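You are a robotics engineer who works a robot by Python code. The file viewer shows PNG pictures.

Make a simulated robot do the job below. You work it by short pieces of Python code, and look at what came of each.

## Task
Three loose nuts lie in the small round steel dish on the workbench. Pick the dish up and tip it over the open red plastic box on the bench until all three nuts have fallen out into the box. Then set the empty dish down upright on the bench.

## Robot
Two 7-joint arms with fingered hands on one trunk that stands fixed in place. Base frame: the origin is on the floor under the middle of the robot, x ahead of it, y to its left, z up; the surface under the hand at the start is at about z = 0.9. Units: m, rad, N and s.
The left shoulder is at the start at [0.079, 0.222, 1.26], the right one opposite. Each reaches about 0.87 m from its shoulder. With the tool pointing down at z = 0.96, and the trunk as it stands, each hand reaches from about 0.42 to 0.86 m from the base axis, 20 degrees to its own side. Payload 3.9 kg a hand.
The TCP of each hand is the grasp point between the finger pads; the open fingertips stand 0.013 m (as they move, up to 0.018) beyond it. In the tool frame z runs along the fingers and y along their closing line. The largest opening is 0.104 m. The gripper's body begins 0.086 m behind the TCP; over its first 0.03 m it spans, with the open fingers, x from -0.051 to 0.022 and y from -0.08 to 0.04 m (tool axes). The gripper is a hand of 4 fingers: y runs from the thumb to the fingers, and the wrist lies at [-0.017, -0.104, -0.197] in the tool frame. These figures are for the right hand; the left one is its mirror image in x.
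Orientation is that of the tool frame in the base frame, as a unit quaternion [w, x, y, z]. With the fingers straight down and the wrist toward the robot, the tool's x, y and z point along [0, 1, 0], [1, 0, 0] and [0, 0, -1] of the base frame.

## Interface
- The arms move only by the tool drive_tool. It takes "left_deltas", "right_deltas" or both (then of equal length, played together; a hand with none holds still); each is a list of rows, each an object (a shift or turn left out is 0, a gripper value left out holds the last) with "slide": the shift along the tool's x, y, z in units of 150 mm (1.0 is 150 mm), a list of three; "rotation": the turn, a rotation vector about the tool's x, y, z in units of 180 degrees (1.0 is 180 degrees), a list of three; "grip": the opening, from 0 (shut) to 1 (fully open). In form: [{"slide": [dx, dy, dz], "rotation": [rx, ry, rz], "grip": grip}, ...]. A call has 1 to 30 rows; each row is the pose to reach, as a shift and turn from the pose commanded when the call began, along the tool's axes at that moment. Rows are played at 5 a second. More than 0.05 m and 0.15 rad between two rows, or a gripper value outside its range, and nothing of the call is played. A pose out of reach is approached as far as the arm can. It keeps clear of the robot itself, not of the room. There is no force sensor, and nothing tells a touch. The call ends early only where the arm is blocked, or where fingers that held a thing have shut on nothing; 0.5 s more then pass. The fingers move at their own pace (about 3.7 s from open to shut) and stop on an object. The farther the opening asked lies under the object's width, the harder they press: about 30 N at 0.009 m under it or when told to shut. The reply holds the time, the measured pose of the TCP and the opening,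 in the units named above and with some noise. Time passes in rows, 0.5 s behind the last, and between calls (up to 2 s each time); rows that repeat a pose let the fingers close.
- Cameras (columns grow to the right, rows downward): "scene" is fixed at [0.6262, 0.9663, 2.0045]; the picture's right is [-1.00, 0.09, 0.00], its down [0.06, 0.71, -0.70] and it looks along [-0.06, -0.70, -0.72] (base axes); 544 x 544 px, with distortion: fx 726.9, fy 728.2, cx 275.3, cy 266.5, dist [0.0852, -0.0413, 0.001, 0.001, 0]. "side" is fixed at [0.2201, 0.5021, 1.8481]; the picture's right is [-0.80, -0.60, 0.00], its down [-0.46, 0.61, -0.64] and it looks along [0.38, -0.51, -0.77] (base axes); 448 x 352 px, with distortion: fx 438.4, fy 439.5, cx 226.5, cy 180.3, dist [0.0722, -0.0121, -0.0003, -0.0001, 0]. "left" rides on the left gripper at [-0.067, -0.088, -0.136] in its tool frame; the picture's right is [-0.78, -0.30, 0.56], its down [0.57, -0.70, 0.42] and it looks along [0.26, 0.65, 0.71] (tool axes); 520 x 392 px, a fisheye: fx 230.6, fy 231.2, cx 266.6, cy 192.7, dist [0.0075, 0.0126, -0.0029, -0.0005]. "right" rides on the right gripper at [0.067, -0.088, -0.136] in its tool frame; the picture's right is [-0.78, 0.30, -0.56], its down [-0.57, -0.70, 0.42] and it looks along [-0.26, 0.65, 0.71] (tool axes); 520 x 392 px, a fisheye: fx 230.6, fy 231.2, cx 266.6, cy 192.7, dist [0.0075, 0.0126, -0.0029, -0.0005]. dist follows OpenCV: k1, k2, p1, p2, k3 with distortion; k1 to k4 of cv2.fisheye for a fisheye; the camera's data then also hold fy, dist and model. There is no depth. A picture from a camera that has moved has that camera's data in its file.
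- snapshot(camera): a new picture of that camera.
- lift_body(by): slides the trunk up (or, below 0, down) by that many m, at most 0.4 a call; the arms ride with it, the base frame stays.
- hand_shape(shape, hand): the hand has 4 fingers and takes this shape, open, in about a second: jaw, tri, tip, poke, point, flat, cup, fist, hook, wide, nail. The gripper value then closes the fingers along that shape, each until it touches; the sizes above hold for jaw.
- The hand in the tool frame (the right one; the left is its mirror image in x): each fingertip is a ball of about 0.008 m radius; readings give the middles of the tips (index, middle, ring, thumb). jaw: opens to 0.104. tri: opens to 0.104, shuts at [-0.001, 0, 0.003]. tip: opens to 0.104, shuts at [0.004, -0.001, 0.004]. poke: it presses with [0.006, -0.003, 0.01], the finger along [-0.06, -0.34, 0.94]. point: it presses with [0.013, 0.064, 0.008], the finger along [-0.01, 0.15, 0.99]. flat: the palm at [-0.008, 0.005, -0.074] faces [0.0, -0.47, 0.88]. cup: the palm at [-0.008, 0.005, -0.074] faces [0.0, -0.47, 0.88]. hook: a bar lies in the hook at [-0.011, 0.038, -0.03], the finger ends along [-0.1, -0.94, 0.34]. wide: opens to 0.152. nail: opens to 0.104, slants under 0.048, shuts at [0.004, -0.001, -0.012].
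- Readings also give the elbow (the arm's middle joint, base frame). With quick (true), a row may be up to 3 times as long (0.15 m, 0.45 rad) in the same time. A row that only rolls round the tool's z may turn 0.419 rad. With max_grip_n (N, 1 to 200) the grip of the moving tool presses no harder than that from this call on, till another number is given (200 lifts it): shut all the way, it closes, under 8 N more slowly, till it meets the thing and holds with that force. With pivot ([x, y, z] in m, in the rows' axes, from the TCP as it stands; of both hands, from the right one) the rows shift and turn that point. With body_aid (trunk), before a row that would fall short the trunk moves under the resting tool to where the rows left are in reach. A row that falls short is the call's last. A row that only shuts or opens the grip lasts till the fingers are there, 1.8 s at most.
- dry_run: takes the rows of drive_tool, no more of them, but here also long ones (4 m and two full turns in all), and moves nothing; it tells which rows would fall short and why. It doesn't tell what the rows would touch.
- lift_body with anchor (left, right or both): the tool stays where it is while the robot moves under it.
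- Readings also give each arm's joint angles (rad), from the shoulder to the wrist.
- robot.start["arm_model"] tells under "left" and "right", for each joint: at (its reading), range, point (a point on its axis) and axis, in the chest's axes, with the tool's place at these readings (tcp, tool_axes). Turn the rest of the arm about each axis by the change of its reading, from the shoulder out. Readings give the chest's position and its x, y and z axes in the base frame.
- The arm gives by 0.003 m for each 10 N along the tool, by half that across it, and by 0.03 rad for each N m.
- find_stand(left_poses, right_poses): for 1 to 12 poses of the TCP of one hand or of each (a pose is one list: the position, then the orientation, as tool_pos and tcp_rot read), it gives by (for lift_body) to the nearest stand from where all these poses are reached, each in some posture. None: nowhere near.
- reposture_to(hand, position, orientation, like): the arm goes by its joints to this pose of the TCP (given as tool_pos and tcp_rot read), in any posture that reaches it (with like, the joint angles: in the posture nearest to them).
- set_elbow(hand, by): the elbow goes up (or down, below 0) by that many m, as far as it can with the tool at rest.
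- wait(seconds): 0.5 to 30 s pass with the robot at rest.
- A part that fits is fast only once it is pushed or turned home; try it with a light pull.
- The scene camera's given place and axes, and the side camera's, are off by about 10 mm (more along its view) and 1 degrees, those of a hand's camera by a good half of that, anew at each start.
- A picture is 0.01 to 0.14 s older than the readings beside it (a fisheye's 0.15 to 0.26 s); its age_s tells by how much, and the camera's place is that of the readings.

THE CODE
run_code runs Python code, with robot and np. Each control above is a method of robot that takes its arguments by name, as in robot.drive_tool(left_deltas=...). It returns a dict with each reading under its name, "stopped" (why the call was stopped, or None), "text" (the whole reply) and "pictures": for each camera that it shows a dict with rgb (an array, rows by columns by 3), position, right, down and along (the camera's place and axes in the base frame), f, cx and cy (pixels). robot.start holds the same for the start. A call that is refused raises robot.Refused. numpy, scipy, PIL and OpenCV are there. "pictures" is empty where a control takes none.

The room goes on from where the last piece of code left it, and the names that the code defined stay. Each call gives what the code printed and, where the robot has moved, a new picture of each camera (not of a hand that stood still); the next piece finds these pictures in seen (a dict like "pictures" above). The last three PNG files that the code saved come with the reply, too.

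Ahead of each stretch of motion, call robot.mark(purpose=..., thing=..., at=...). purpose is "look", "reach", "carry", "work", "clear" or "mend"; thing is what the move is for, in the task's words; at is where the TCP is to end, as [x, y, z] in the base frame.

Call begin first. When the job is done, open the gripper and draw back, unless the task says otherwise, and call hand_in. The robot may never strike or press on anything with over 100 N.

Request:
begin()

```text
The code runs in /workdir/runs/start0.
time_s: 0.0
left_tool_pos: [0.4711, 0.3839, 1.3893]
left_tcp_rot: [0.0, 0.707, 0.708, 0.0]
left_gripper_width: 0.104
left_shape: jaw
left_fingertips: [[-0.012, 0.0592, 0.0028], [0.0107, 0.0608, 0.0039], [0.0347, 0.06, -0.0002], [0.0001, -0.0601, 0.001]]
left_joint angles: [0.475, 1.932, 0.265, 1.878, 1.876, -1.545, 0.51]
left_elbow: [0.0926, 0.4886, 1.3803]
right_tool_pos: [0.5889, -0.1484, 1.3463]
right_tcp_rot: [0.0, 0.707, 0.707, 0.0]
right_gripper_width: 0.1035
right_shape: jaw
right_fingertips: [[0.012, 0.0589, 0.0037], [-0.0111, 0.0601, 0.0037], [-0.0351, 0.0595, 0.0], [0.0, -0.0598, 0.0017]]
right_joint angles: [1.391, 0.934, -0.546, 1.819, 1.159, -1.908, 0.939]
right_elbow: [0.3351, -0.3758, 1.304]
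trunk travel left (down, up): [-0.711, 0.229]
chest position: [0.0005, -0.0001, 1.2578]
chest axes: [[1.0, 0.0, -0.0002], [0.0, 1.0, -0.0001], [0.0002, 0.0001, 1.0]]
at 0 s; pictures: scene, right, left, side
```

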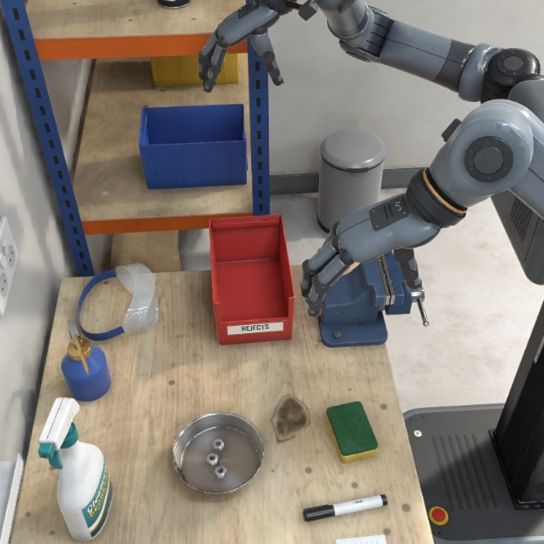

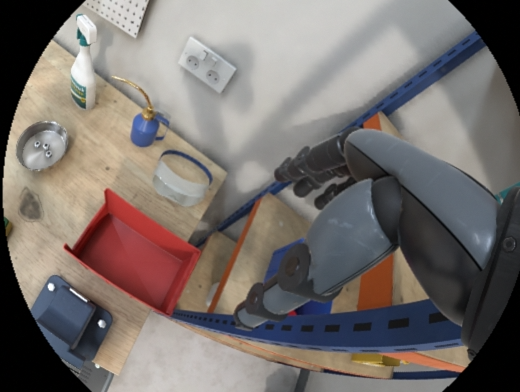

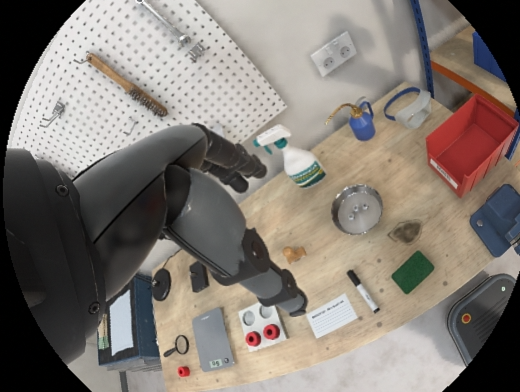

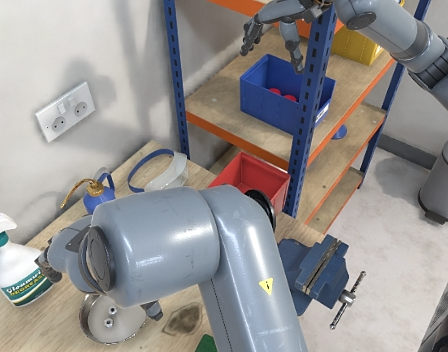

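```python
import cv2, json
from PIL import Image
print(robot.start.keys())
P=robot.start['pictures']
for k,p in P.items():
    print(k,{a:(b if a!='rgb' else b.shape) for a,b in p.items()})
print(json.dumps(robot.start['arm_model']))
def crop(p,box,s,name):
    im=Image.fromarray(p['rgb'].astype(np.uint8)).crop(box)
    im=im.resize((im.width*s,im.height*s),Image.BICUBIC); im.save(name)
crop(P['scene'],(150,390,290,520),7,'a.png')
crop(P['scene'],(190,200,330,360),6,'b.png')
crop(P['left'],(310,70,520,260),5,'c.png')
```

```text
dict_keys(['stopped', 'text', 'time_s', 'left_tool_pos', 'left_tcp_rot', 'left_gripper_width', 'left_shape', 'left_fingertips', 'left_joint angles', 'left_elbow', 'right_tool_pos', 'right_tcp_rot', 'right_gripper_width', 'right_shape', 'right_fingertips', 'right_joint angles', 'right_elbow', 'trunk travel left (down, up)', 'chest position', 'chest axes', 'pictures', 'arm_model'])
scene {'position': array([0.6262, 0.9663, 2.0045]), 'right': array([-0.9961,  0.0882,  0.    ]), 'down': array([ 0.0632,  0.7133, -0.698 ]), 'along': array([-0.0616, -0.6953, -0.7161]), 'f': 726.9, 'cx': 275.3, 'cy': 266.5, 'fy': 728.2, 'dist': array([ 0.0852, -0.0413,  0.001 ,  0.001 ,  0.    ]), 'model': 'radial', 'age_s': 0.14, 'rgb': (544, 544, 3)}
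right {'position': array([ 0.4983, -0.0797,  1.4825]), 'right': array([ 0.2966, -0.7754,  0.5575]), 'down': array([-0.7007, -0.5733, -0.4247]), 'along': array([ 0.6488, -0.2647, -0.7134]), 'f': 230.6, 'cx': 266.6, 'cy': 192.7, 'fy': 231.2, 'dist': array([ 0.0075,  0.0126, -0.0029, -0.0005]), 'model': 'fisheye', 'age_s': 0.243, 'rgb': (392, 520, 3)}
left {'position': array([0.3815, 0.316 , 1.5247]), 'right': array([-0.2961, -0.7769, -0.5556]), 'down': array([-0.7017,  0.5717, -0.4253]), 'along': array([ 0.6481,  0.2639, -0.7144]), 'f': 230.6, 'cx': 266.6, 'cy': 192.7, 'fy': 231.2, 'dist': array([ 0.0075,  0.0126, -0.0029, -0.0005]), 'model': 'fisheye', 'age_s': 0.163, 'rgb': (392, 520, 3)}
side {'position': array([0.2201, 0.5021, 1.8481]), 'right': array([-0.8008, -0.5989,  0.    ]), 'down': array([-0.4589,  0.6135, -0.6427]), 'along': array([ 0.3849, -0.5146, -0.7662]), 'f': 438.4, 'cx': 226.5, 'cy': 180.3, 'fy': 439.5, 'dist': array([ 0.0722, -0.0121, -0.0003, -0.0001,  0.    ]), 'model': 'radial', 'age_s': 0.125, 'rgb': (352, 448, 3)}
{"left": {"at": [0.47421, 1.93208, 0.26616, 1.8778, 1.87588, -1.54497, 0.50981], "range": [[-1.15192, 2.96706], [-0.40143, 2.56563], [-2.56563, 2.56563], [0.03491, 2.51327], [-2.86234, 2.86234], [-2.00713, 2.00713], [-3.00197, 3.00197]], "point": [[0.0698, 0.1534, 0.0001], [0.0792, 0.2223, 0.0023], [0.0767, 0.3036, 0.0324], [0.0931, 0.487, 0.1217], [0.1766, 0.4584, 0.1923], [0.3657, 0.3991, 0.3274], [0.3988, 0.3991, 0.2834]], "axis": [[0.0001, -0.9553, -0.2956], [0.8895, -0.135, 0.4365], [0.028, -0.9374, -0.347], [0.6739, 0.2741, -0.6861], [-0.7123, 0.4879, -0.5047], [-0.3897, -0.8728, -0.2938], [-0.602, 0.0, 0.7985]], "slides": [false, false, false, false, false, false, false], "tcp": [0.4701, 0.3823, 0.1308], "tool_axes": [[0.0, 1.0, 0.0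], [1.0, 0.0, 0.0002], [0.0002, 0.0, -1.0]]}, "right": {"at": [1.39085, 0.93305, -0.54594, 1.81863, 1.15855, -1.90695, 0.93881], "range": [[-1.15192, 2.96706], [-0.40143, 2.56563], [-2.56563, 2.56563], [0.03491, 2.51327], [-2.86234, 2.86234], [-2.00713, 2.00713], [-3.00197, 3.00197]], "point": [[0.0698, -0.1536, 0.0001], [0.09, -0.2182, 0.0162], [0.1588, -0.2709, 0.0194], [0.3329, -0.3751, 0.0456], [0.3861, -0.3049, 0.1165], [0.4829, -0.1647, 0.2852], [0.516, -0.1647, 0.2413]], "axis": [[-0.0001, -0.9554, 0.2954], [-0.1789, -0.2907, -0.94], [0.7932, -0.6078, 0.037], [-0.4046, -0.4806, 0.778], [0.2467, 0.7619, 0.5989], [0.6447, -0.5904, 0.4856], [0.6017, 0.0001, -0.7987]], "slides": [false, false, false, false, false, false, false], "tcp": [0.5873, -0.1479, 0.0887], "tool_axes": [[-0.0004, 1.0, -0.0001], [1.0, 0.0004, -0.0002], [-0.0002, -0.0001, -1.0]]}}
at 0 s; pictures: a.png, b.png, c.png
```

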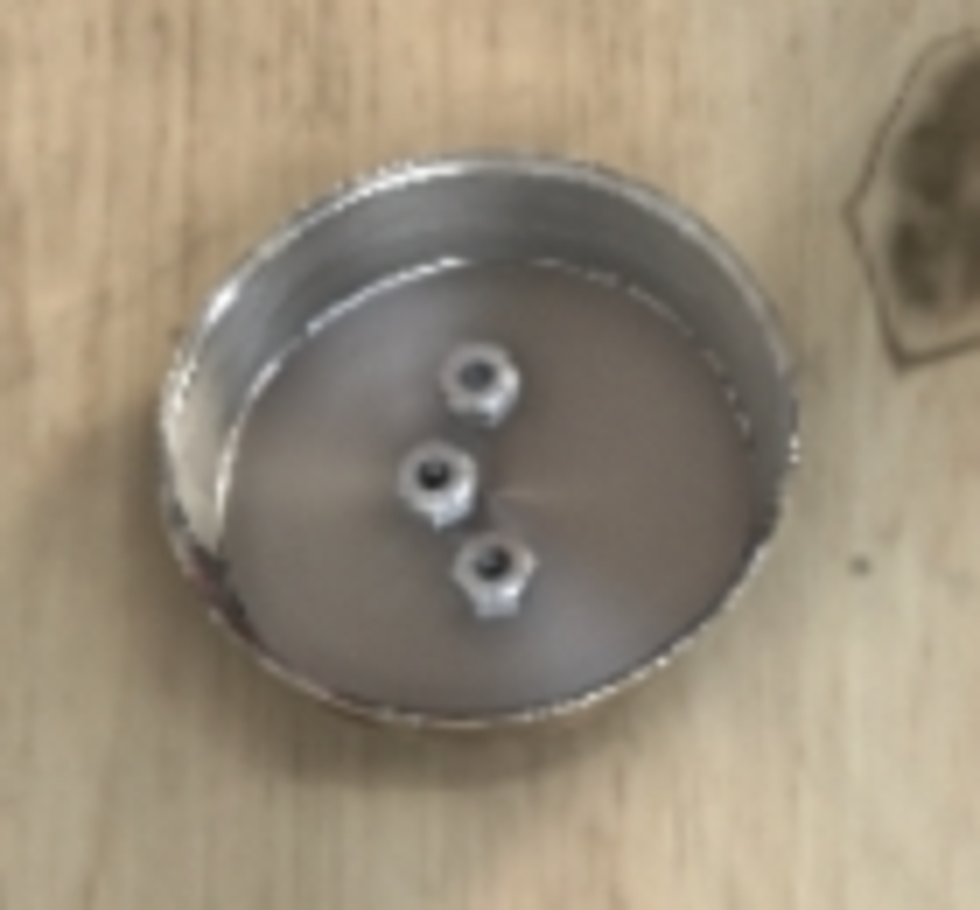

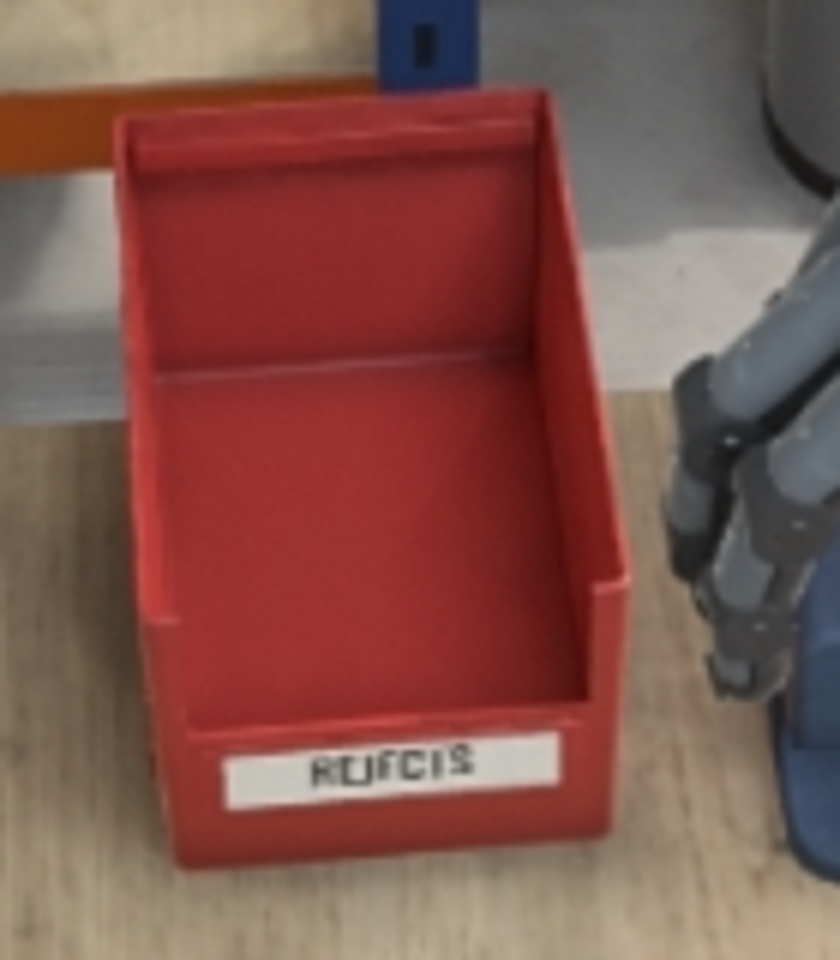

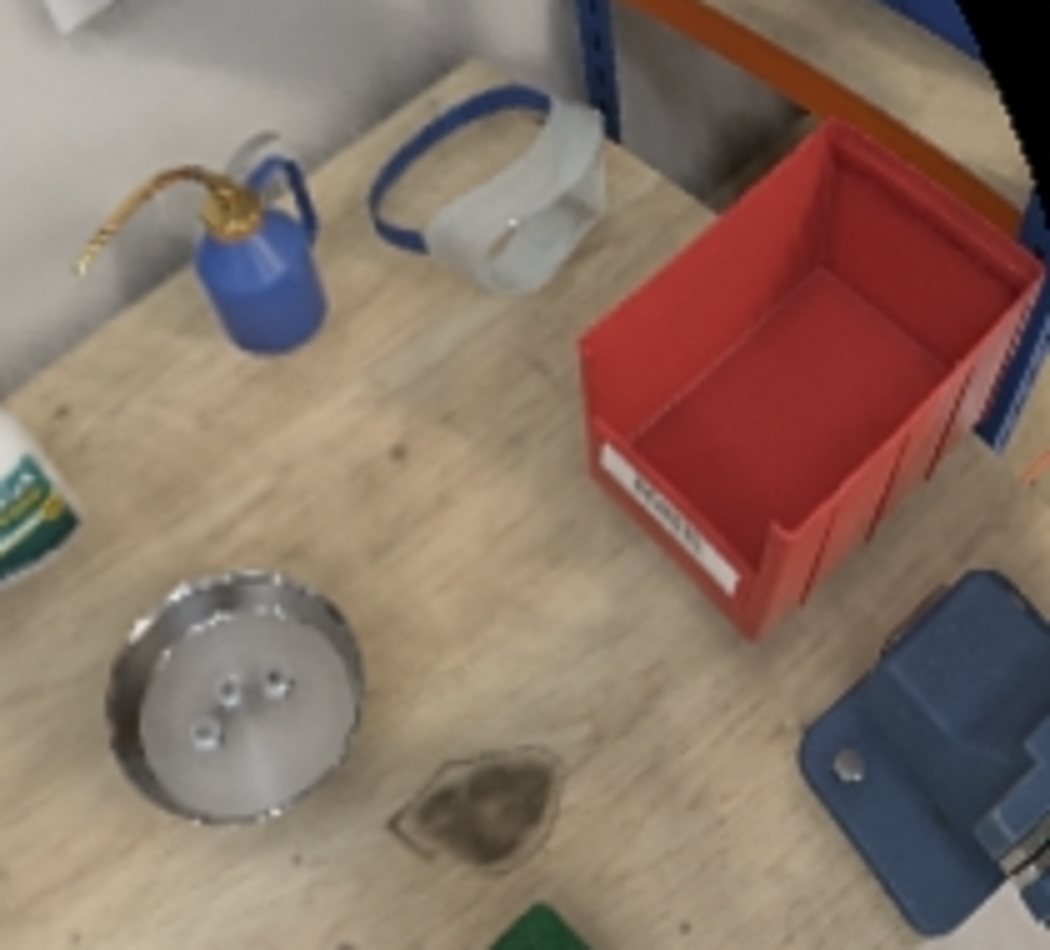

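```python
crop(P['right'],(0,100,100,200),9,'a.png')
crop(P['right'],(50,170,220,330),6,'b.png')
crop(P['side'],(60,270,220,352),6,'c.png')
```

```text
at 0 s; pictures: a.png, b.png, c.png
```

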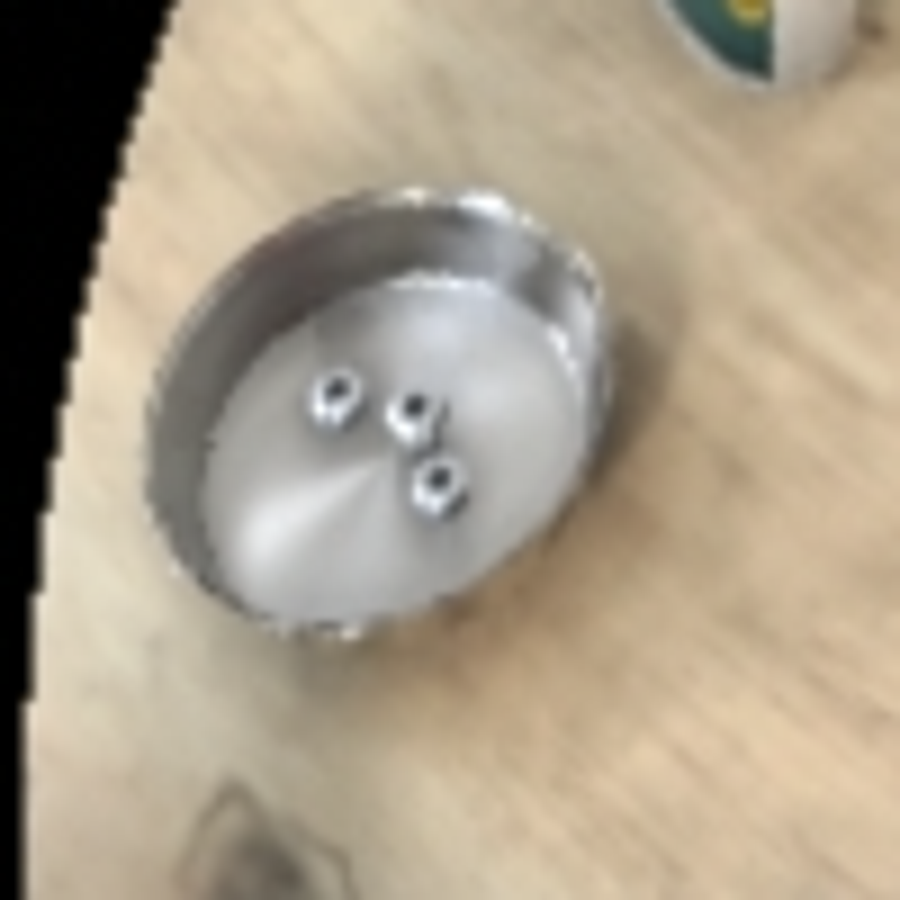

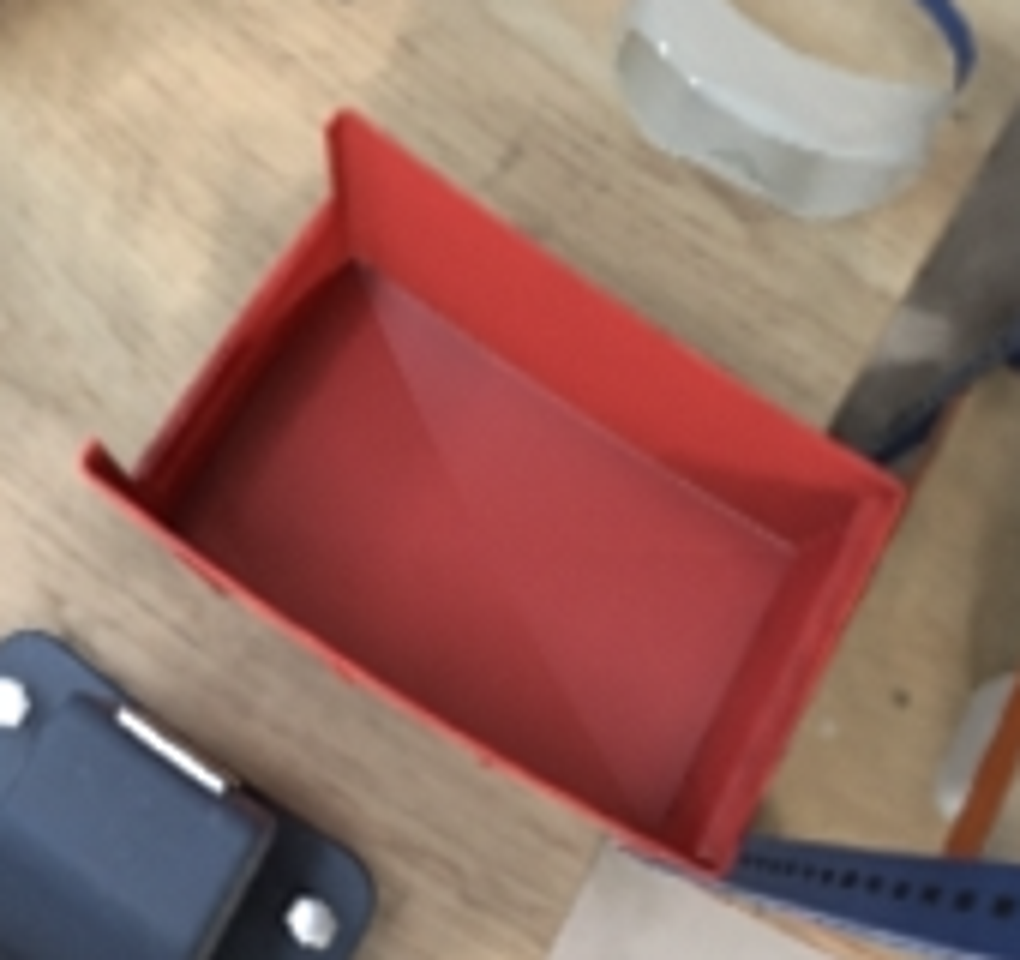

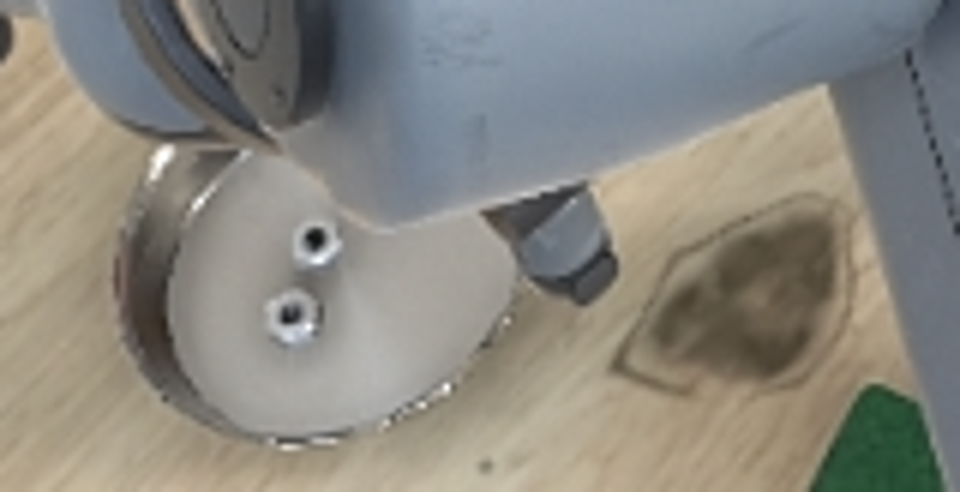

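```python
from scipy.spatial.transform import Rotation as Rot, Slerp
from scipy.optimize import least_squares
np.set_printoptions(precision=4,suppress=True,linewidth=150)
def Kof(p): return np.array([[p['f'],0,p['cx']],[0,p['fy'],p['cy']],[0,0,1.]])
def Rof(p): return np.array([p['right'],p['down'],p['along']]).T
def ray(p,uv):
    uv=np.array(uv,float).reshape(-1,1,2)
    if p['model']=='fisheye': n=cv2.fisheye.undistortPoints(uv,Kof(p),np.array(p['dist']))
    else: n=cv2.undistortPoints(uv,Kof(p),np.array(p['dist']))
    n=n.reshape(-1,2); d=np.c_[n,np.ones(len(n))]@Rof(p).T
    return d/np.linalg.norm(d,axis=1)[:,None]
def proj(p,X):
    X=(np.array(X,float).reshape(-1,3)-p['position'])@Rof(p)
    if p['model']=='fisheye':
        r=np.hypot(X[:,0],X[:,1]); th=np.arctan2(r,X[:,2]); k=p['dist']
        td=th*(1+k[0]*th**2+k[1]*th**4+k[2]*th**6+k[3]*th**8)
        return np.c_[p['cx']+p['f']*td*X[:,0]/r,p['cy']+p['fy']*td*X[:,1]/r]
    return cv2.projectPoints(X.reshape(-1,1,3),np.zeros(3),np.zeros(3),Kof(p),np.array(p['dist']))[0].reshape(-1,2)
def onz(p,uv,z):
    d=ray(p,uv); t=(z-p['position'][2])/d[:,2]; return p['position']+d*t[:,None]
def tri(obs):
    A=np.zeros((3,3));b=np.zeros(3)
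    for p,uv in obs:
        d=ray(p,uv)[0];M=np.eye(3)-np.outer(d,d);A+=M;b+=M@p['position']
    X=np.linalg.solve(A,b)
    return X,[ (proj(p,X)[0]-np.array(uv)).round(1).tolist() for p,uv in obs]
def U(o,s): return lambda u,v:(o[0]+(u+.5)/s-.5,o[1]+(v+.5)/s-.5)
sd=U((150,390),7); sb=U((190,200),6); lc=U((310,70),5); rd=U((0,100),9); rb=U((50,170),6); si=U((60,270),6)
pts={
'n1':dict(scene=sd(477,375),left=lc(276,683),right=rd(438,478)),
'n2':dict(scene=sd(434,474),left=lc(230,689),right=rd(414,406),side=si(315,239)),
'n3':dict(scene=sd(492,563),left=lc(205,733),right=rd(337,390),side=si(291,314)),
'b_front_far_top':dict(scene=sb(143,620),left=lc(582,343),right=rb(342,108)),
'b_front_near_top':dict(scene=sb(628,581),left=lc(792,535),right=rb(82,462)),
'b_back_far_top':dict(scene=sb(116,117),left=lc(832,118),right=rb(906,488)),
'b_back_near_top':dict(scene=sb(551,89),left=lc(1044,268),right=rb(724,882)),
'b_in_back_far':dict(scene=sb(157,381),left=lc(822,268),right=rb(797,551)),
'b_front_near_bot':dict(scene=sb(610,836),left=lc(755,640)),
'spot':dict(scene=sd(860,566),left=lc(296,859),side=si(486,466)),
'stain':dict(scene=sd(902,366),left=lc(390,824),side=si(613,367),right=rd(235,785)),
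}
for k,o in pts.items(): print(k,*tri([(P[c],uv) for c,uv in o.items()]))
```

```text
n1 [0.6682 0.3001 0.9161] [[-1.6, -7.1], [-4.4, 3.7], [1.4, 2.6]]
n2 [0.6775 0.3247 0.9151] [[-0.6, -7.4], [-3.7, 5.1], [1.4, 3.6], [-2.9, -2.1]]
n3 [0.6641 0.3497 0.9148] [[-0.4, -7.1], [-3.6, 4.8], [1.4, 3.6], [-3.2, -2.1]]
b_front_far_top [0.6636 0.0714 1.0193] [[-1.9, -8.0], [-3.8, 5.0], [0.6, 2.3]]
b_front_near_top [0.5162 0.0673 1.018 ] [[-2.5, -7.9], [-3.9, 6.5], [1.2, 1.5]]
b_back_far_top [ 0.67   -0.1643  1.0145] [[-3.5, -7.6], [-1.4, 4.5], [-1.6, 1.4]]
b_back_near_top [ 0.5201 -0.1705  1.0106] [[-3.5, -7.7], [-1.2, 6.2], [-0.7, 0.0]]
b_in_back_far [ 0.6634 -0.1596  0.8924] [[-3.3, -7.9], [-2.4, 4.8], [-0.6, 1.7]]
b_front_near_bot [0.5225 0.0384 0.8515] [[-5.4, -5.1], [-0.3, 5.3]]
spot [0.5836 0.3348 0.8588] [[-4.8, -2.6], [0.1, 4.1], [-0.2, -1.3]]
stain [0.5639 0.2904 0.8898] [[-1.7, -7.3], [-3.8, 5.3], [-2.7, -1.2], [1.6, 3.3]]
at 0 s; pictures: none, as the robot has not moved
```

```python
crop(P['scene'],(185,20,305,110),8,'a.png')
crop(P['scene'],(290,240,440,340),7,'b.png')
crop(P['side'],(225,5,325,85),9,'c.png')
tips={}
for h in ['left','right']:
    q=robot.start[h+'_tcp_rot'];R=Rot.from_quat([*q[1:],q[0]])
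    T=R.apply(robot.start[h+'_fingertips'])+robot.start[h+'_tool_pos']; tips[h]=T
    for c in P: print(h,c,proj(P[c],T).round(1).tolist())
```

```text
left scene [[311.7, 267.7], [312.7, 282.4], [316.2, 295.3], [413.7, 267.5]]
left right [[-64.8, -10.1], [-64.8, -12.4], [-66.0, -16.7], [-123.7, 45.6]]
left left [[254.8, 177.7], [236.8, 191.3], [216.3, 204.3], [288.9, 311.8]]
left side [[86.9, 241.4], [71.5, 254.4], [54.5, 267.7], [152.0, 303.5]]
right scene [[205.3, 75.6], [204.3, 68.4], [204.2, 59.1], [274.4, 67.6]]
right right [[277.8, 178.7], [296.6, 192.2], [316.7, 205.2], [244.3, 310.6]]
right left [[475.1, -13.1], [479.8, -16.0], [485.0, -20.3], [534.6, 4.3]]
right side [[246.5, 48.1], [252.6, 42.5], [259.6, 35.6], [301.2, 65.7]]
at 0 s; pictures: a.png, b.png, c.png
```

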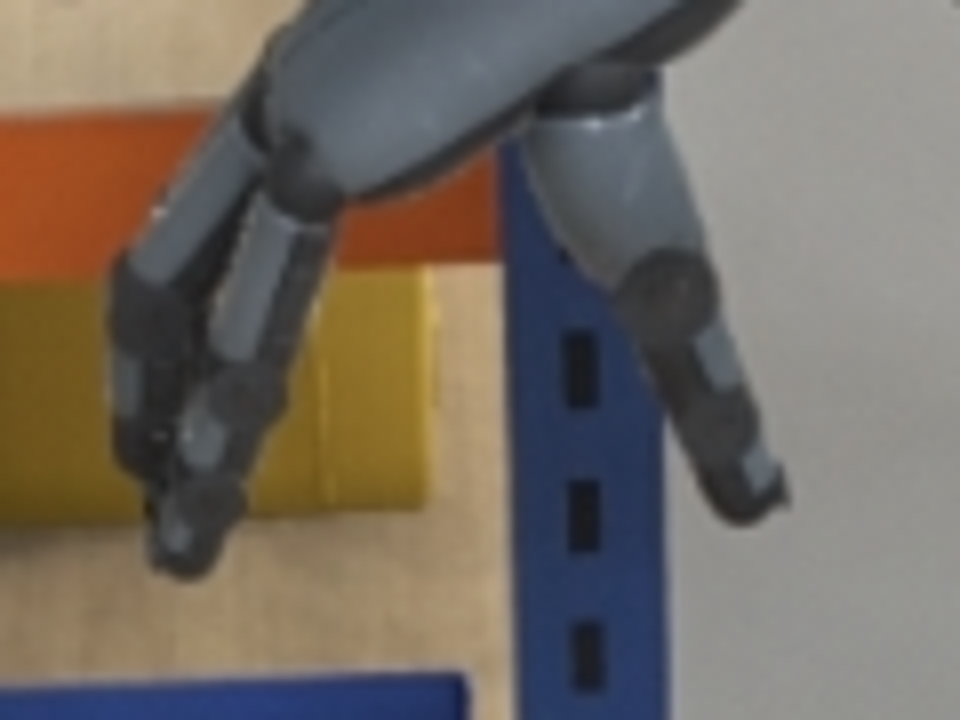

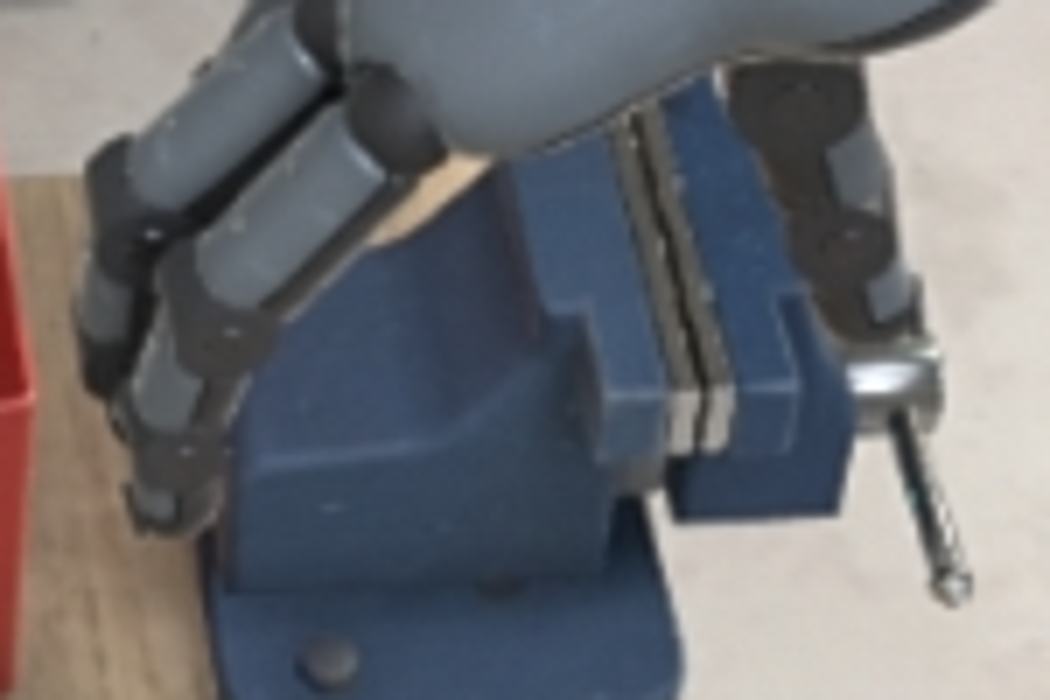

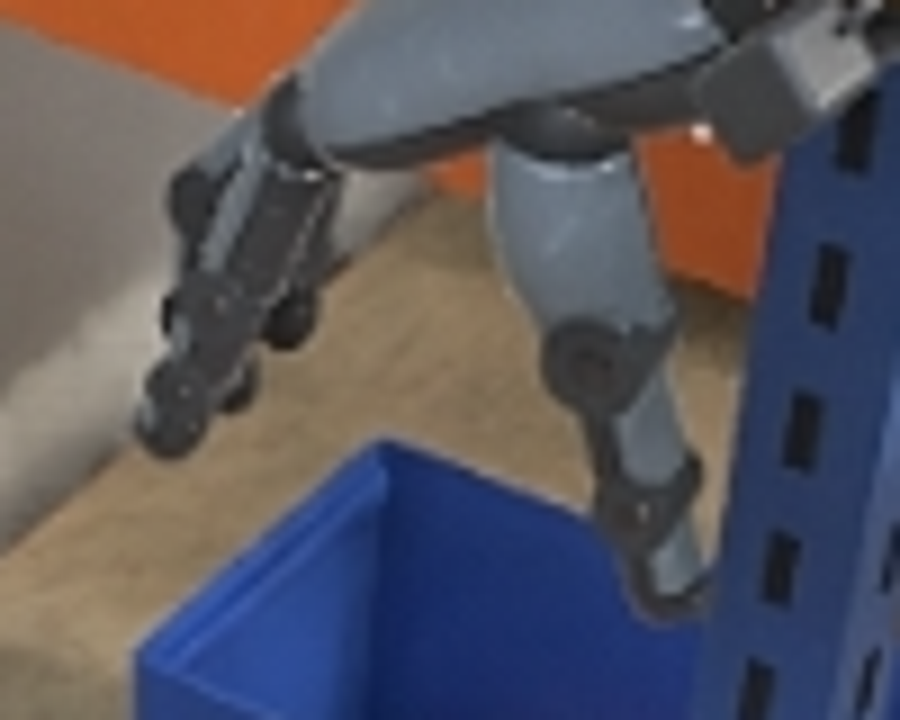

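```python
crop(P['scene'],(0,200,460,544),3,'a.png')
crop(P['left'],(220,10,520,360),4,'b.png')
crop(P['right'],(0,0,340,392),3,'c.png')
```

```text
at 0 s; pictures: a.png, b.png, c.png
```

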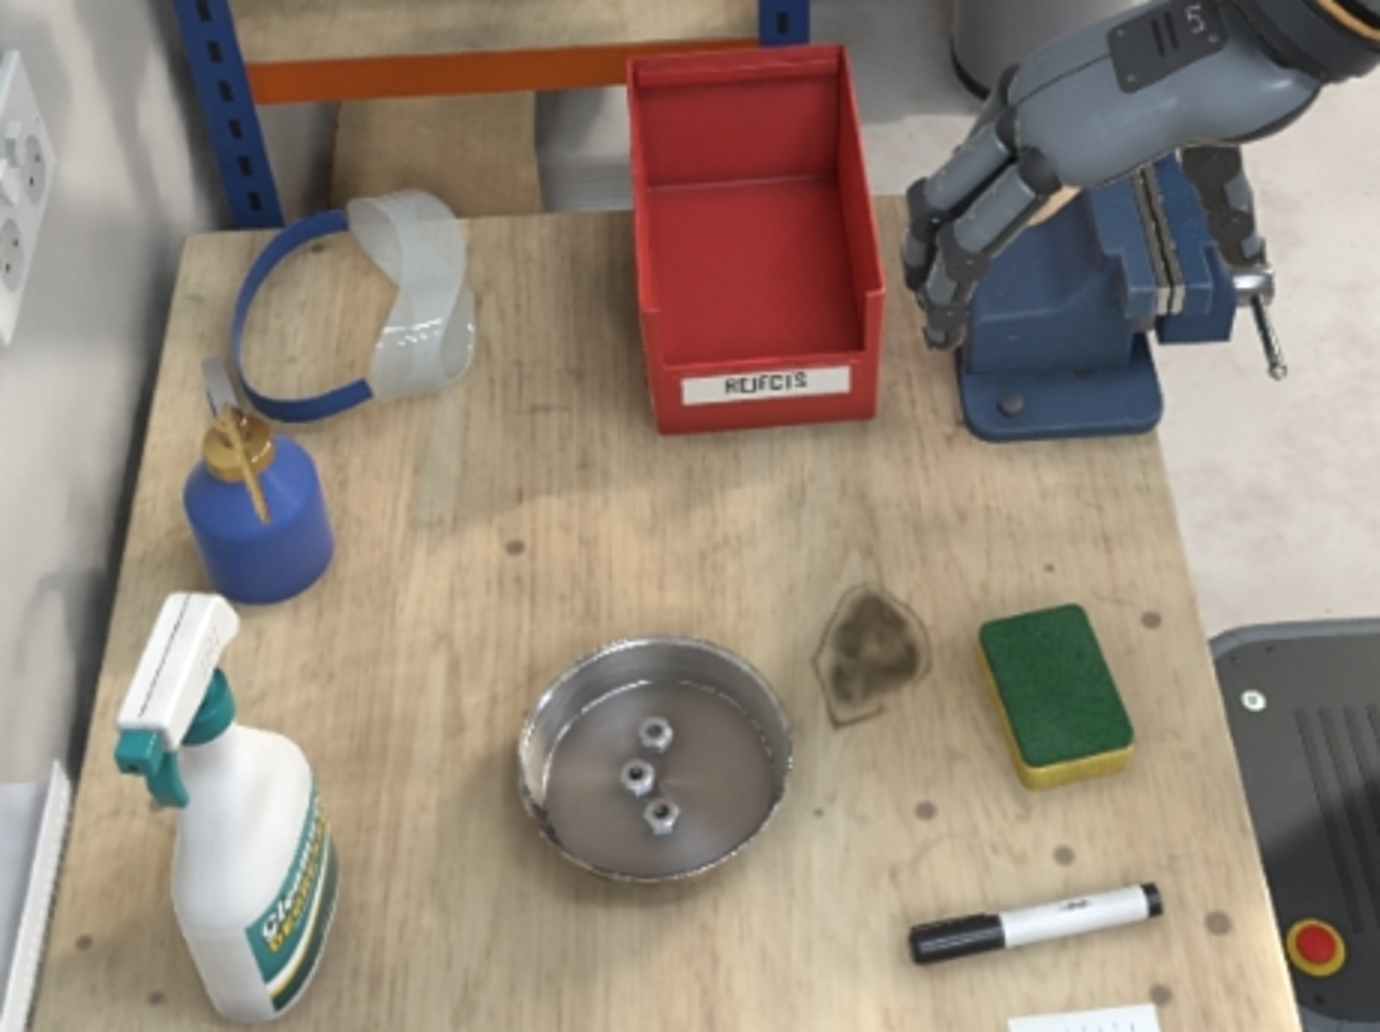

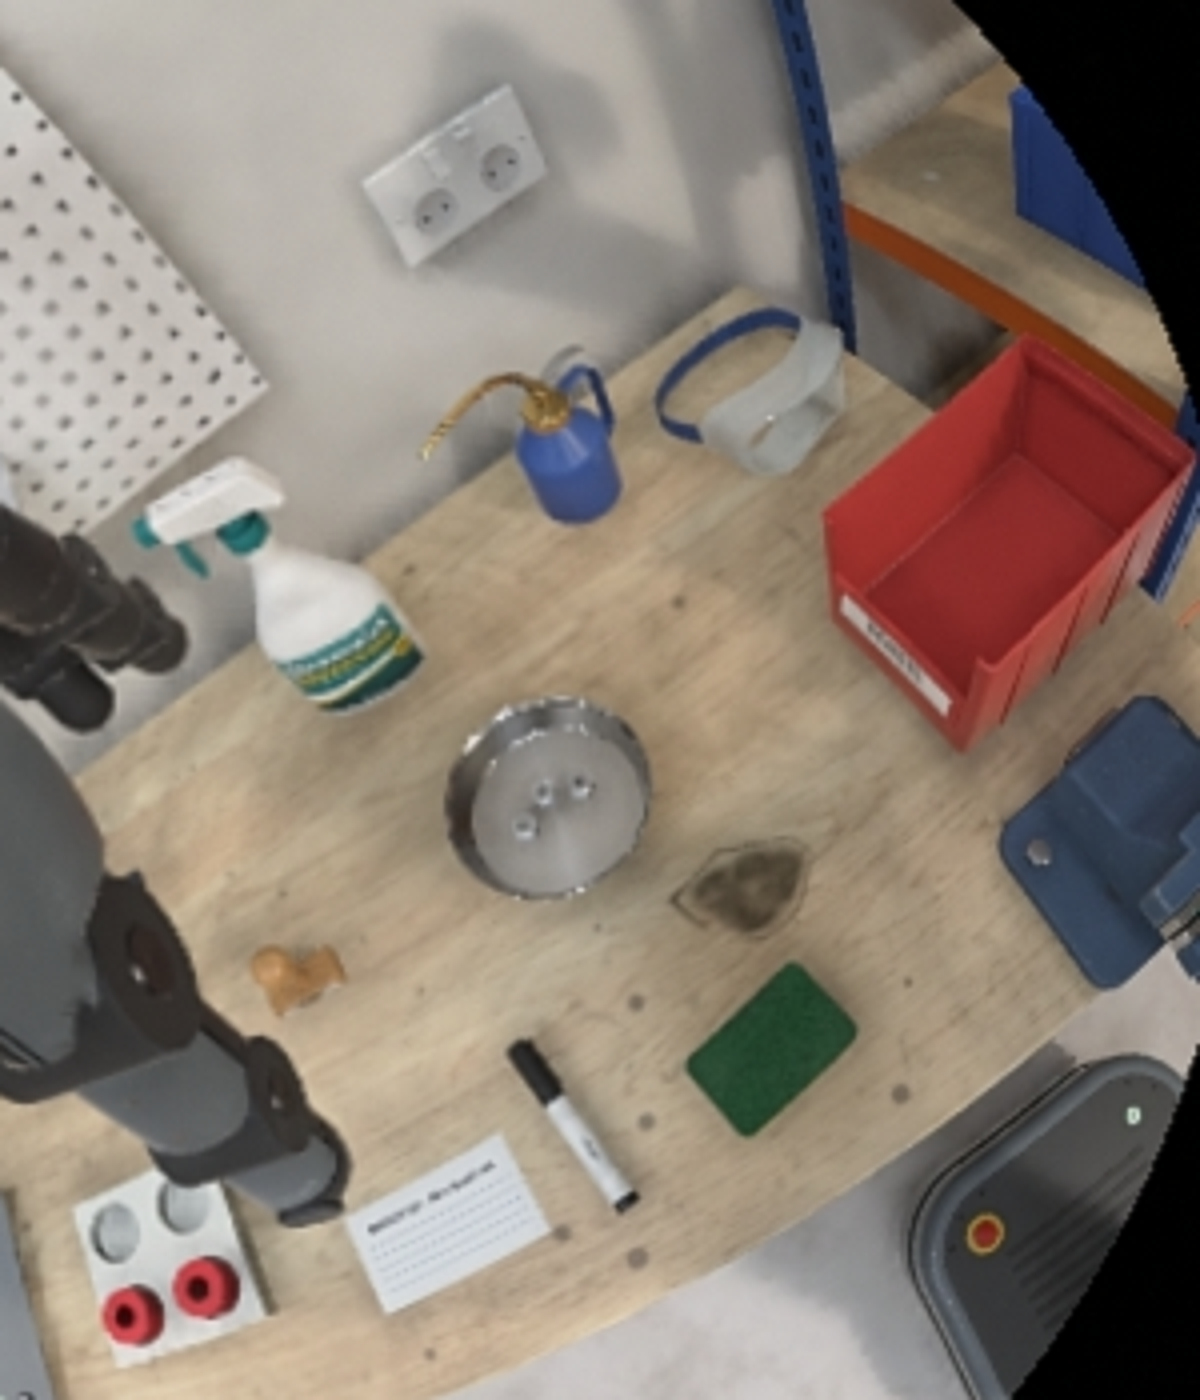

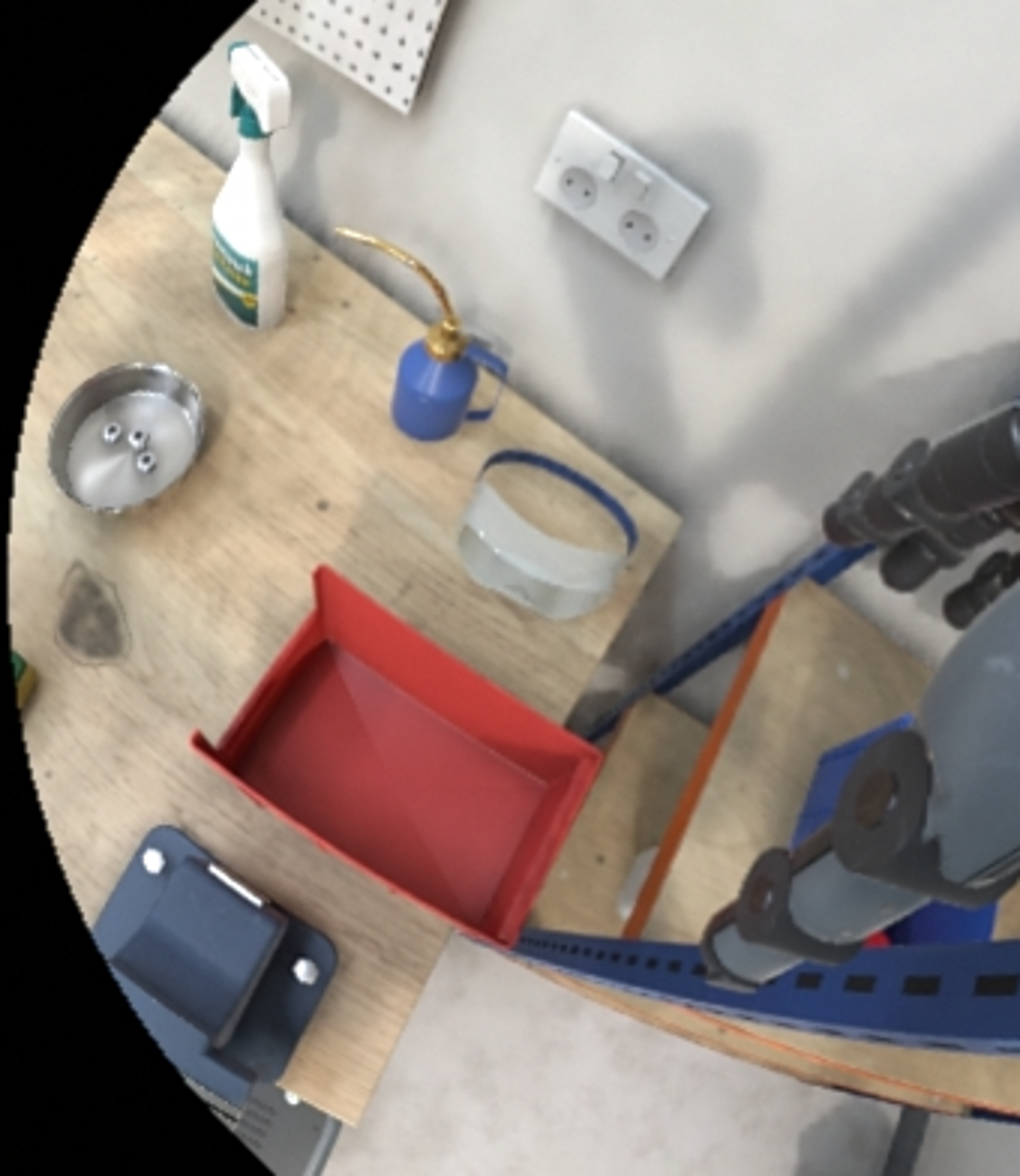

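```python
crop(P['side'],(0,0,448,352),3,'d.png')
```

```text
at 0 s; pictures: d.png
```

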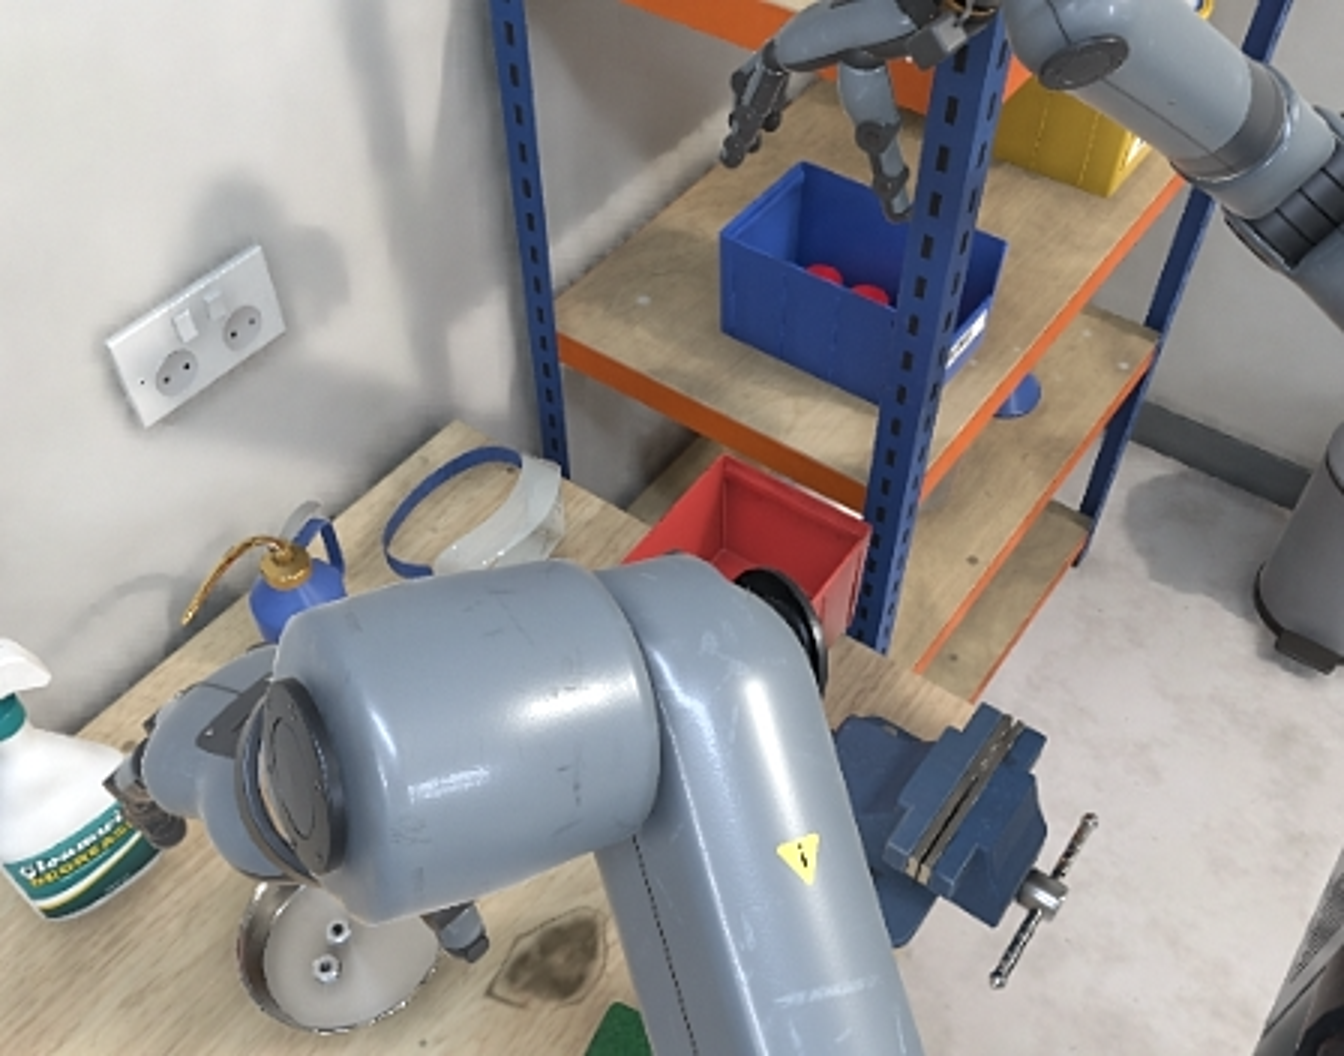

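```python
S=U((0,200),3);L=U((220,10),4);Rr=U((0,0),3);D=U((0,0),3)
pts['b_back_far_top']['side']=D(726,455); pts['b_back_near_top']['side']=D(872,524)
pts.update({
'corner':dict(scene=S(187,235),left=L(738,286),right=Rr(682,518),side=D(457,420)),
'k1':dict(scene=S(515,547),left=L(679,601),right=Rr(322,505)),
'k2':dict(scene=S(926,810),left=L(637,1002)),
'k3':dict(scene=S(1064,855),left=L(647,1121)),
'k4':dict(scene=S(1151,620),left=L(900,1094)),
'k5':dict(scene=S(1217,923),left=L(637,1257)),
'k6':dict(scene=S(1049,568),left=L(908,982)),
'card1':dict(scene=S(1009,1019),left=L(501,1134)),
'card2':dict(scene=S(1154,1005),left=L(553,1232)),
'bolt':dict(scene=S(1011,402),left=L(1041,852),right=Rr(153,860)),
'spout':dict(scene=S(266,520),left=L(423,457),right=Rr(337,232),side=D(186,622)),
'sock1':dict(left=L(437,212),right=Rr(578,187),side=D(176,373)),
'sock2':dict(left=L(501,167),right=Rr(639,230),side=D(242,327)),
'estop':dict(scene=S(1317,943),left=L(986,1233)),
'led':dict(scene=S(1253,700),left=L(1133,1114)),
'peg':dict(left=L(268,386),right=Rr(408,113)),
'vball':dict(scene=S(1277,372),side=D(998,980)),
})
onbench=['corner','k1','k2','k3','k4','k5','k6','card1','card2','spot','stain','b_front_near_bot']
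a=U((185,20),8);b=U((290,240),7);c=U((225,5),9)
known=[('scene',tips['right'][3],a(742,492),1),('scene',tips['right'][0],a(187,546),1),('scene',tips['left'][3],b(868,303),1),('scene',tips['left'][2],b(178,497),1),
('side',tips['right'][0],c(172,425),1),('side',tips['right'][1],c(228,382),1),('side',tips['right'][2],c(287,318),1),('side',tips['right'][3],c(668,588),1),('side',tips['left'][3],si(575,265),1.5),
('left',tips['left'][0],L(155,640),3),('left',tips['left'][1],L(80,698),3),
('right',tips['right'][0],Rr(848,522),3),('right',tips['right'][1],Rr(904,566),3),('right',tips['right'][2],Rr(966,605),3)]
cams=['scene','side','left','right']; names=list(pts)
def adj(p,x):
    q=dict(p);R0=Rof(p);R=R0@Rot.from_rotvec(x[:3]).as_matrix()
    q['right'],q['down'],q['along']=R.T; q['position']=p['position']+R0@x[3:6]; return q
def res(x):
    C={c:adj(P[c],x[6*i:6*i+6]) for i,c in enumerate(cams)}
    r=[]
    for i,c in enumerate(cams):
        s=1 if i<2 else .55
        r+=list(x[6*i:6*i+3]/(0.012*s))+list(x[6*i+3:6*i+6]/(np.array([.007,.007,.012])*s))
    X=x[25:].reshape(-1,3)
    for n,Xi in zip(names,X):
        for c,uv in pts[n].items(): r+=list((proj(C[c],Xi)[0]-uv)/0.5)
        if n in onbench: r.append((Xi[2]-x[24])/0.0007)
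    for c,Xi,uv,s in known: r+=list((proj(C[c],Xi)[0]-uv)/s)
    return np.array(r)
x0=np.r_[np.zeros(24),0.9,np.concatenate([tri([(P[c],uv) for c,uv in pts[n].items()])[0] for n in names])]
sol=least_squares(res,x0,loss='soft_l1',x_scale=0.01)
x=sol.x; cal={c:x[6*i:6*i+6] for i,c in enumerate(cams)}
cov=np.linalg.inv(sol.jac.T@sol.jac); sdv=np.sqrt(np.diag(cov))
print(cal,x[24],sdv[24],np.sqrt(np.mean(sol.fun**2)))
C={c:adj(P[c],cal[c]) for c in cams}
XP=dict(zip(names,x[25:].reshape(-1,3)))
for i,n in enumerate(names): print(n,XP[n],sdv[25+3*i:28+3*i],[(proj(C[c],XP[n])[0]-uv).round(1).tolist() for c,uv in pts[n].items()])
for c_,Xi,uv,s in known: print(c_,(proj(C[c_],Xi)[0]-uv).round(1))
```

```text
{'scene': array([ 0.0164, -0.009 , -0.007 ,  0.009 , -0.0029,  0.0098]), 'side': array([ 0.0033,  0.0054,  0.0125, -0.0027, -0.0064,  0.0016]), 'left': array([-0.001 , -0.0018,  0.0018, -0.0036,  0.0062, -0.0012]), 'right': array([-0.0077, -0.0008, -0.0042, -0.0025,  0.0027,  0.0081])} 0.9043436772148349 0.003369652367297635 0.47400857540343544
n1 [0.6632 0.2909 0.9258] [0.0022 0.002  0.0035] [[0.2, 0.1], [-0.1, -0.8], [0.0, 0.1]]
n2 [0.6742 0.3161 0.926 ] [0.0022 0.002  0.0035] [[-0.0, -0.1], [-0.2, 0.3], [0.2, -0.0], [0.0, 0.0]]
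n3 [0.6609 0.3407 0.9261] [0.0022 0.002  0.0035] [[0.1, 0.1], [0.0, -0.1], [0.0, -0.1], [0.0, -0.1]]
b_front_far_top [0.6603 0.0654 1.0268] [0.002  0.0018 0.0028] [[0.5, -0.0], [-0.5, -0.0], [0.4, -0.0]]
b_front_near_top [0.5148 0.0613 1.0274] [0.0016 0.0018 0.0028] [[-0.3, -0.1], [-0.2, 0.0], [-0.3, 0.3]]
b_back_far_top [ 0.6664 -0.1663  1.0251] [0.002  0.0024 0.0033] [[0.1, 0.4], [0.5, -0.2], [-0.0, 0.1], [-0.4, -0.3]]
b_back_near_top [ 0.5194 -0.1705  1.0253] [0.0017 0.0025 0.0035] [[-0.5, -0.1], [0.6, -0.1], [-0.1, -0.3], [0.5, 0.6]]
b_in_back_far [ 0.6597 -0.1603  0.9065] [0.0023 0.0028 0.0043] [[0.1, -0.1], [-0.4, 0.1], [0.1, 0.1]]
b_front_near_bot [0.5177 0.0584 0.9043] [0.002  0.0025 0.0034] [[-0.0, -0.3], [-0.3, 0.2]]
spot [0.5751 0.3356 0.9044] [0.0021 0.002  0.0034] [[-0.1, -0.0], [0.2, 0.2], [-0.1, -0.0]]
stain [0.5615 0.2828 0.9042] [0.0021 0.002  0.0034] [[-0.5, -0.1], [-0.0, 0.2], [0.3, -0.1], [-0.7, -0.0]]
corner [ 0.9807 -0.1425  0.9043] [0.0034 0.0029 0.0035] [[0.2, 0.2], [0.3, -0.2], [0.1, 0.0], [-0.4, -0.1]]
k1 [0.7471 0.1429 0.9044] [0.0025 0.002  0.0034] [[-0.0, -0.1], [0.0, 0.3], [0.1, -0.1]]
k2 [0.5155 0.3387 0.9043] [0.002  0.0021 0.0034] [[-0.1, -0.1], [-0.0, 0.1]]
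k3 [0.4437 0.3708 0.9043] [0.0021 0.0022 0.0034] [[-0.1, -0.1], [-0.0, 0.2]]
k4 [0.3684 0.2258 0.9044] [0.0021 0.0023 0.0034] [[0.0, 0.1], [0.1, -0.1]]
k5 [0.3692 0.415  0.9044] [0.0022 0.0023 0.0034] [[-0.0, 0.0], [0.1, 0.1]]
k6 [0.423  0.1841 0.9043] [0.002  0.0022 0.0034] [[0.1, -0.0], [-0.0, -0.1]]
card1 [0.4861 0.4586 0.9045] [0.0021 0.0023 0.0034] [[0.0, 0.2], [0.3, -0.1]]
card2 [0.4105 0.4564 0.9043] [0.0021 0.0023 0.0034] [[0.1, 0.0], [-0.0, -0.1]]
bolt [0.4309 0.0689 0.9238] [0.0018 0.002  0.0035] [[0.3, -0.1], [-0.3, -0.1], [0.1, -0.0]]
spout [0.8545 0.2472 1.0821] [0.0024 0.0018 0.0027] [[-0.1, -0.1], [0.4, -0.1], [0.0, -0.1], [-0.1, 0.5]]
sock1 [0.9896 0.1143 1.1533] [0.0034 0.0018 0.0031] [[-0.3, 0.0], [0.0, 0.1], [0.1, -0.0]]
sock2 [0.9899 0.0482 1.1535] [0.0034 0.0019 0.0031] [[-0.1, -0.0], [-0.0, 0.1], [0.0, -0.0]]
estop [0.146  0.1208 0.2656] [0.0053 0.0059 0.0149] [[-0.1, -0.0], [0.1, 0.2]]
led [ 0.1455 -0.1151  0.2579] [0.0059 0.0094 0.0187] [[-0.0, -0.0], [0.0, 0.1]]
peg [0.979  0.3018 1.1247] [0.0044 0.0023 0.0039] [[-0.2, -0.2], [-0.1, 0.2]]
vball [0.2647 0.0761 0.9467] [0.002  0.0032 0.0051] [[-0.0, -0.0], [0.0, 0.0]]
scene [-0.2 -0.4]
scene [-0.2  0.6]
scene [0.8 0.1]
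scene [ 0.1 -0.1]
side [0.2 0.7]
side [ 0.  -0.1]
side [ 0.4 -0.1]
side [ 0.1 -0.2]
side [-2.1 -1.3]
left [0.8 1.2]
left [1.5 0.5]
right [-1.  -0.2]
right [-0.4 -0.6]
right [-0.4 -0.1]
at 0 s; pictures: none, as the robot has not moved
```

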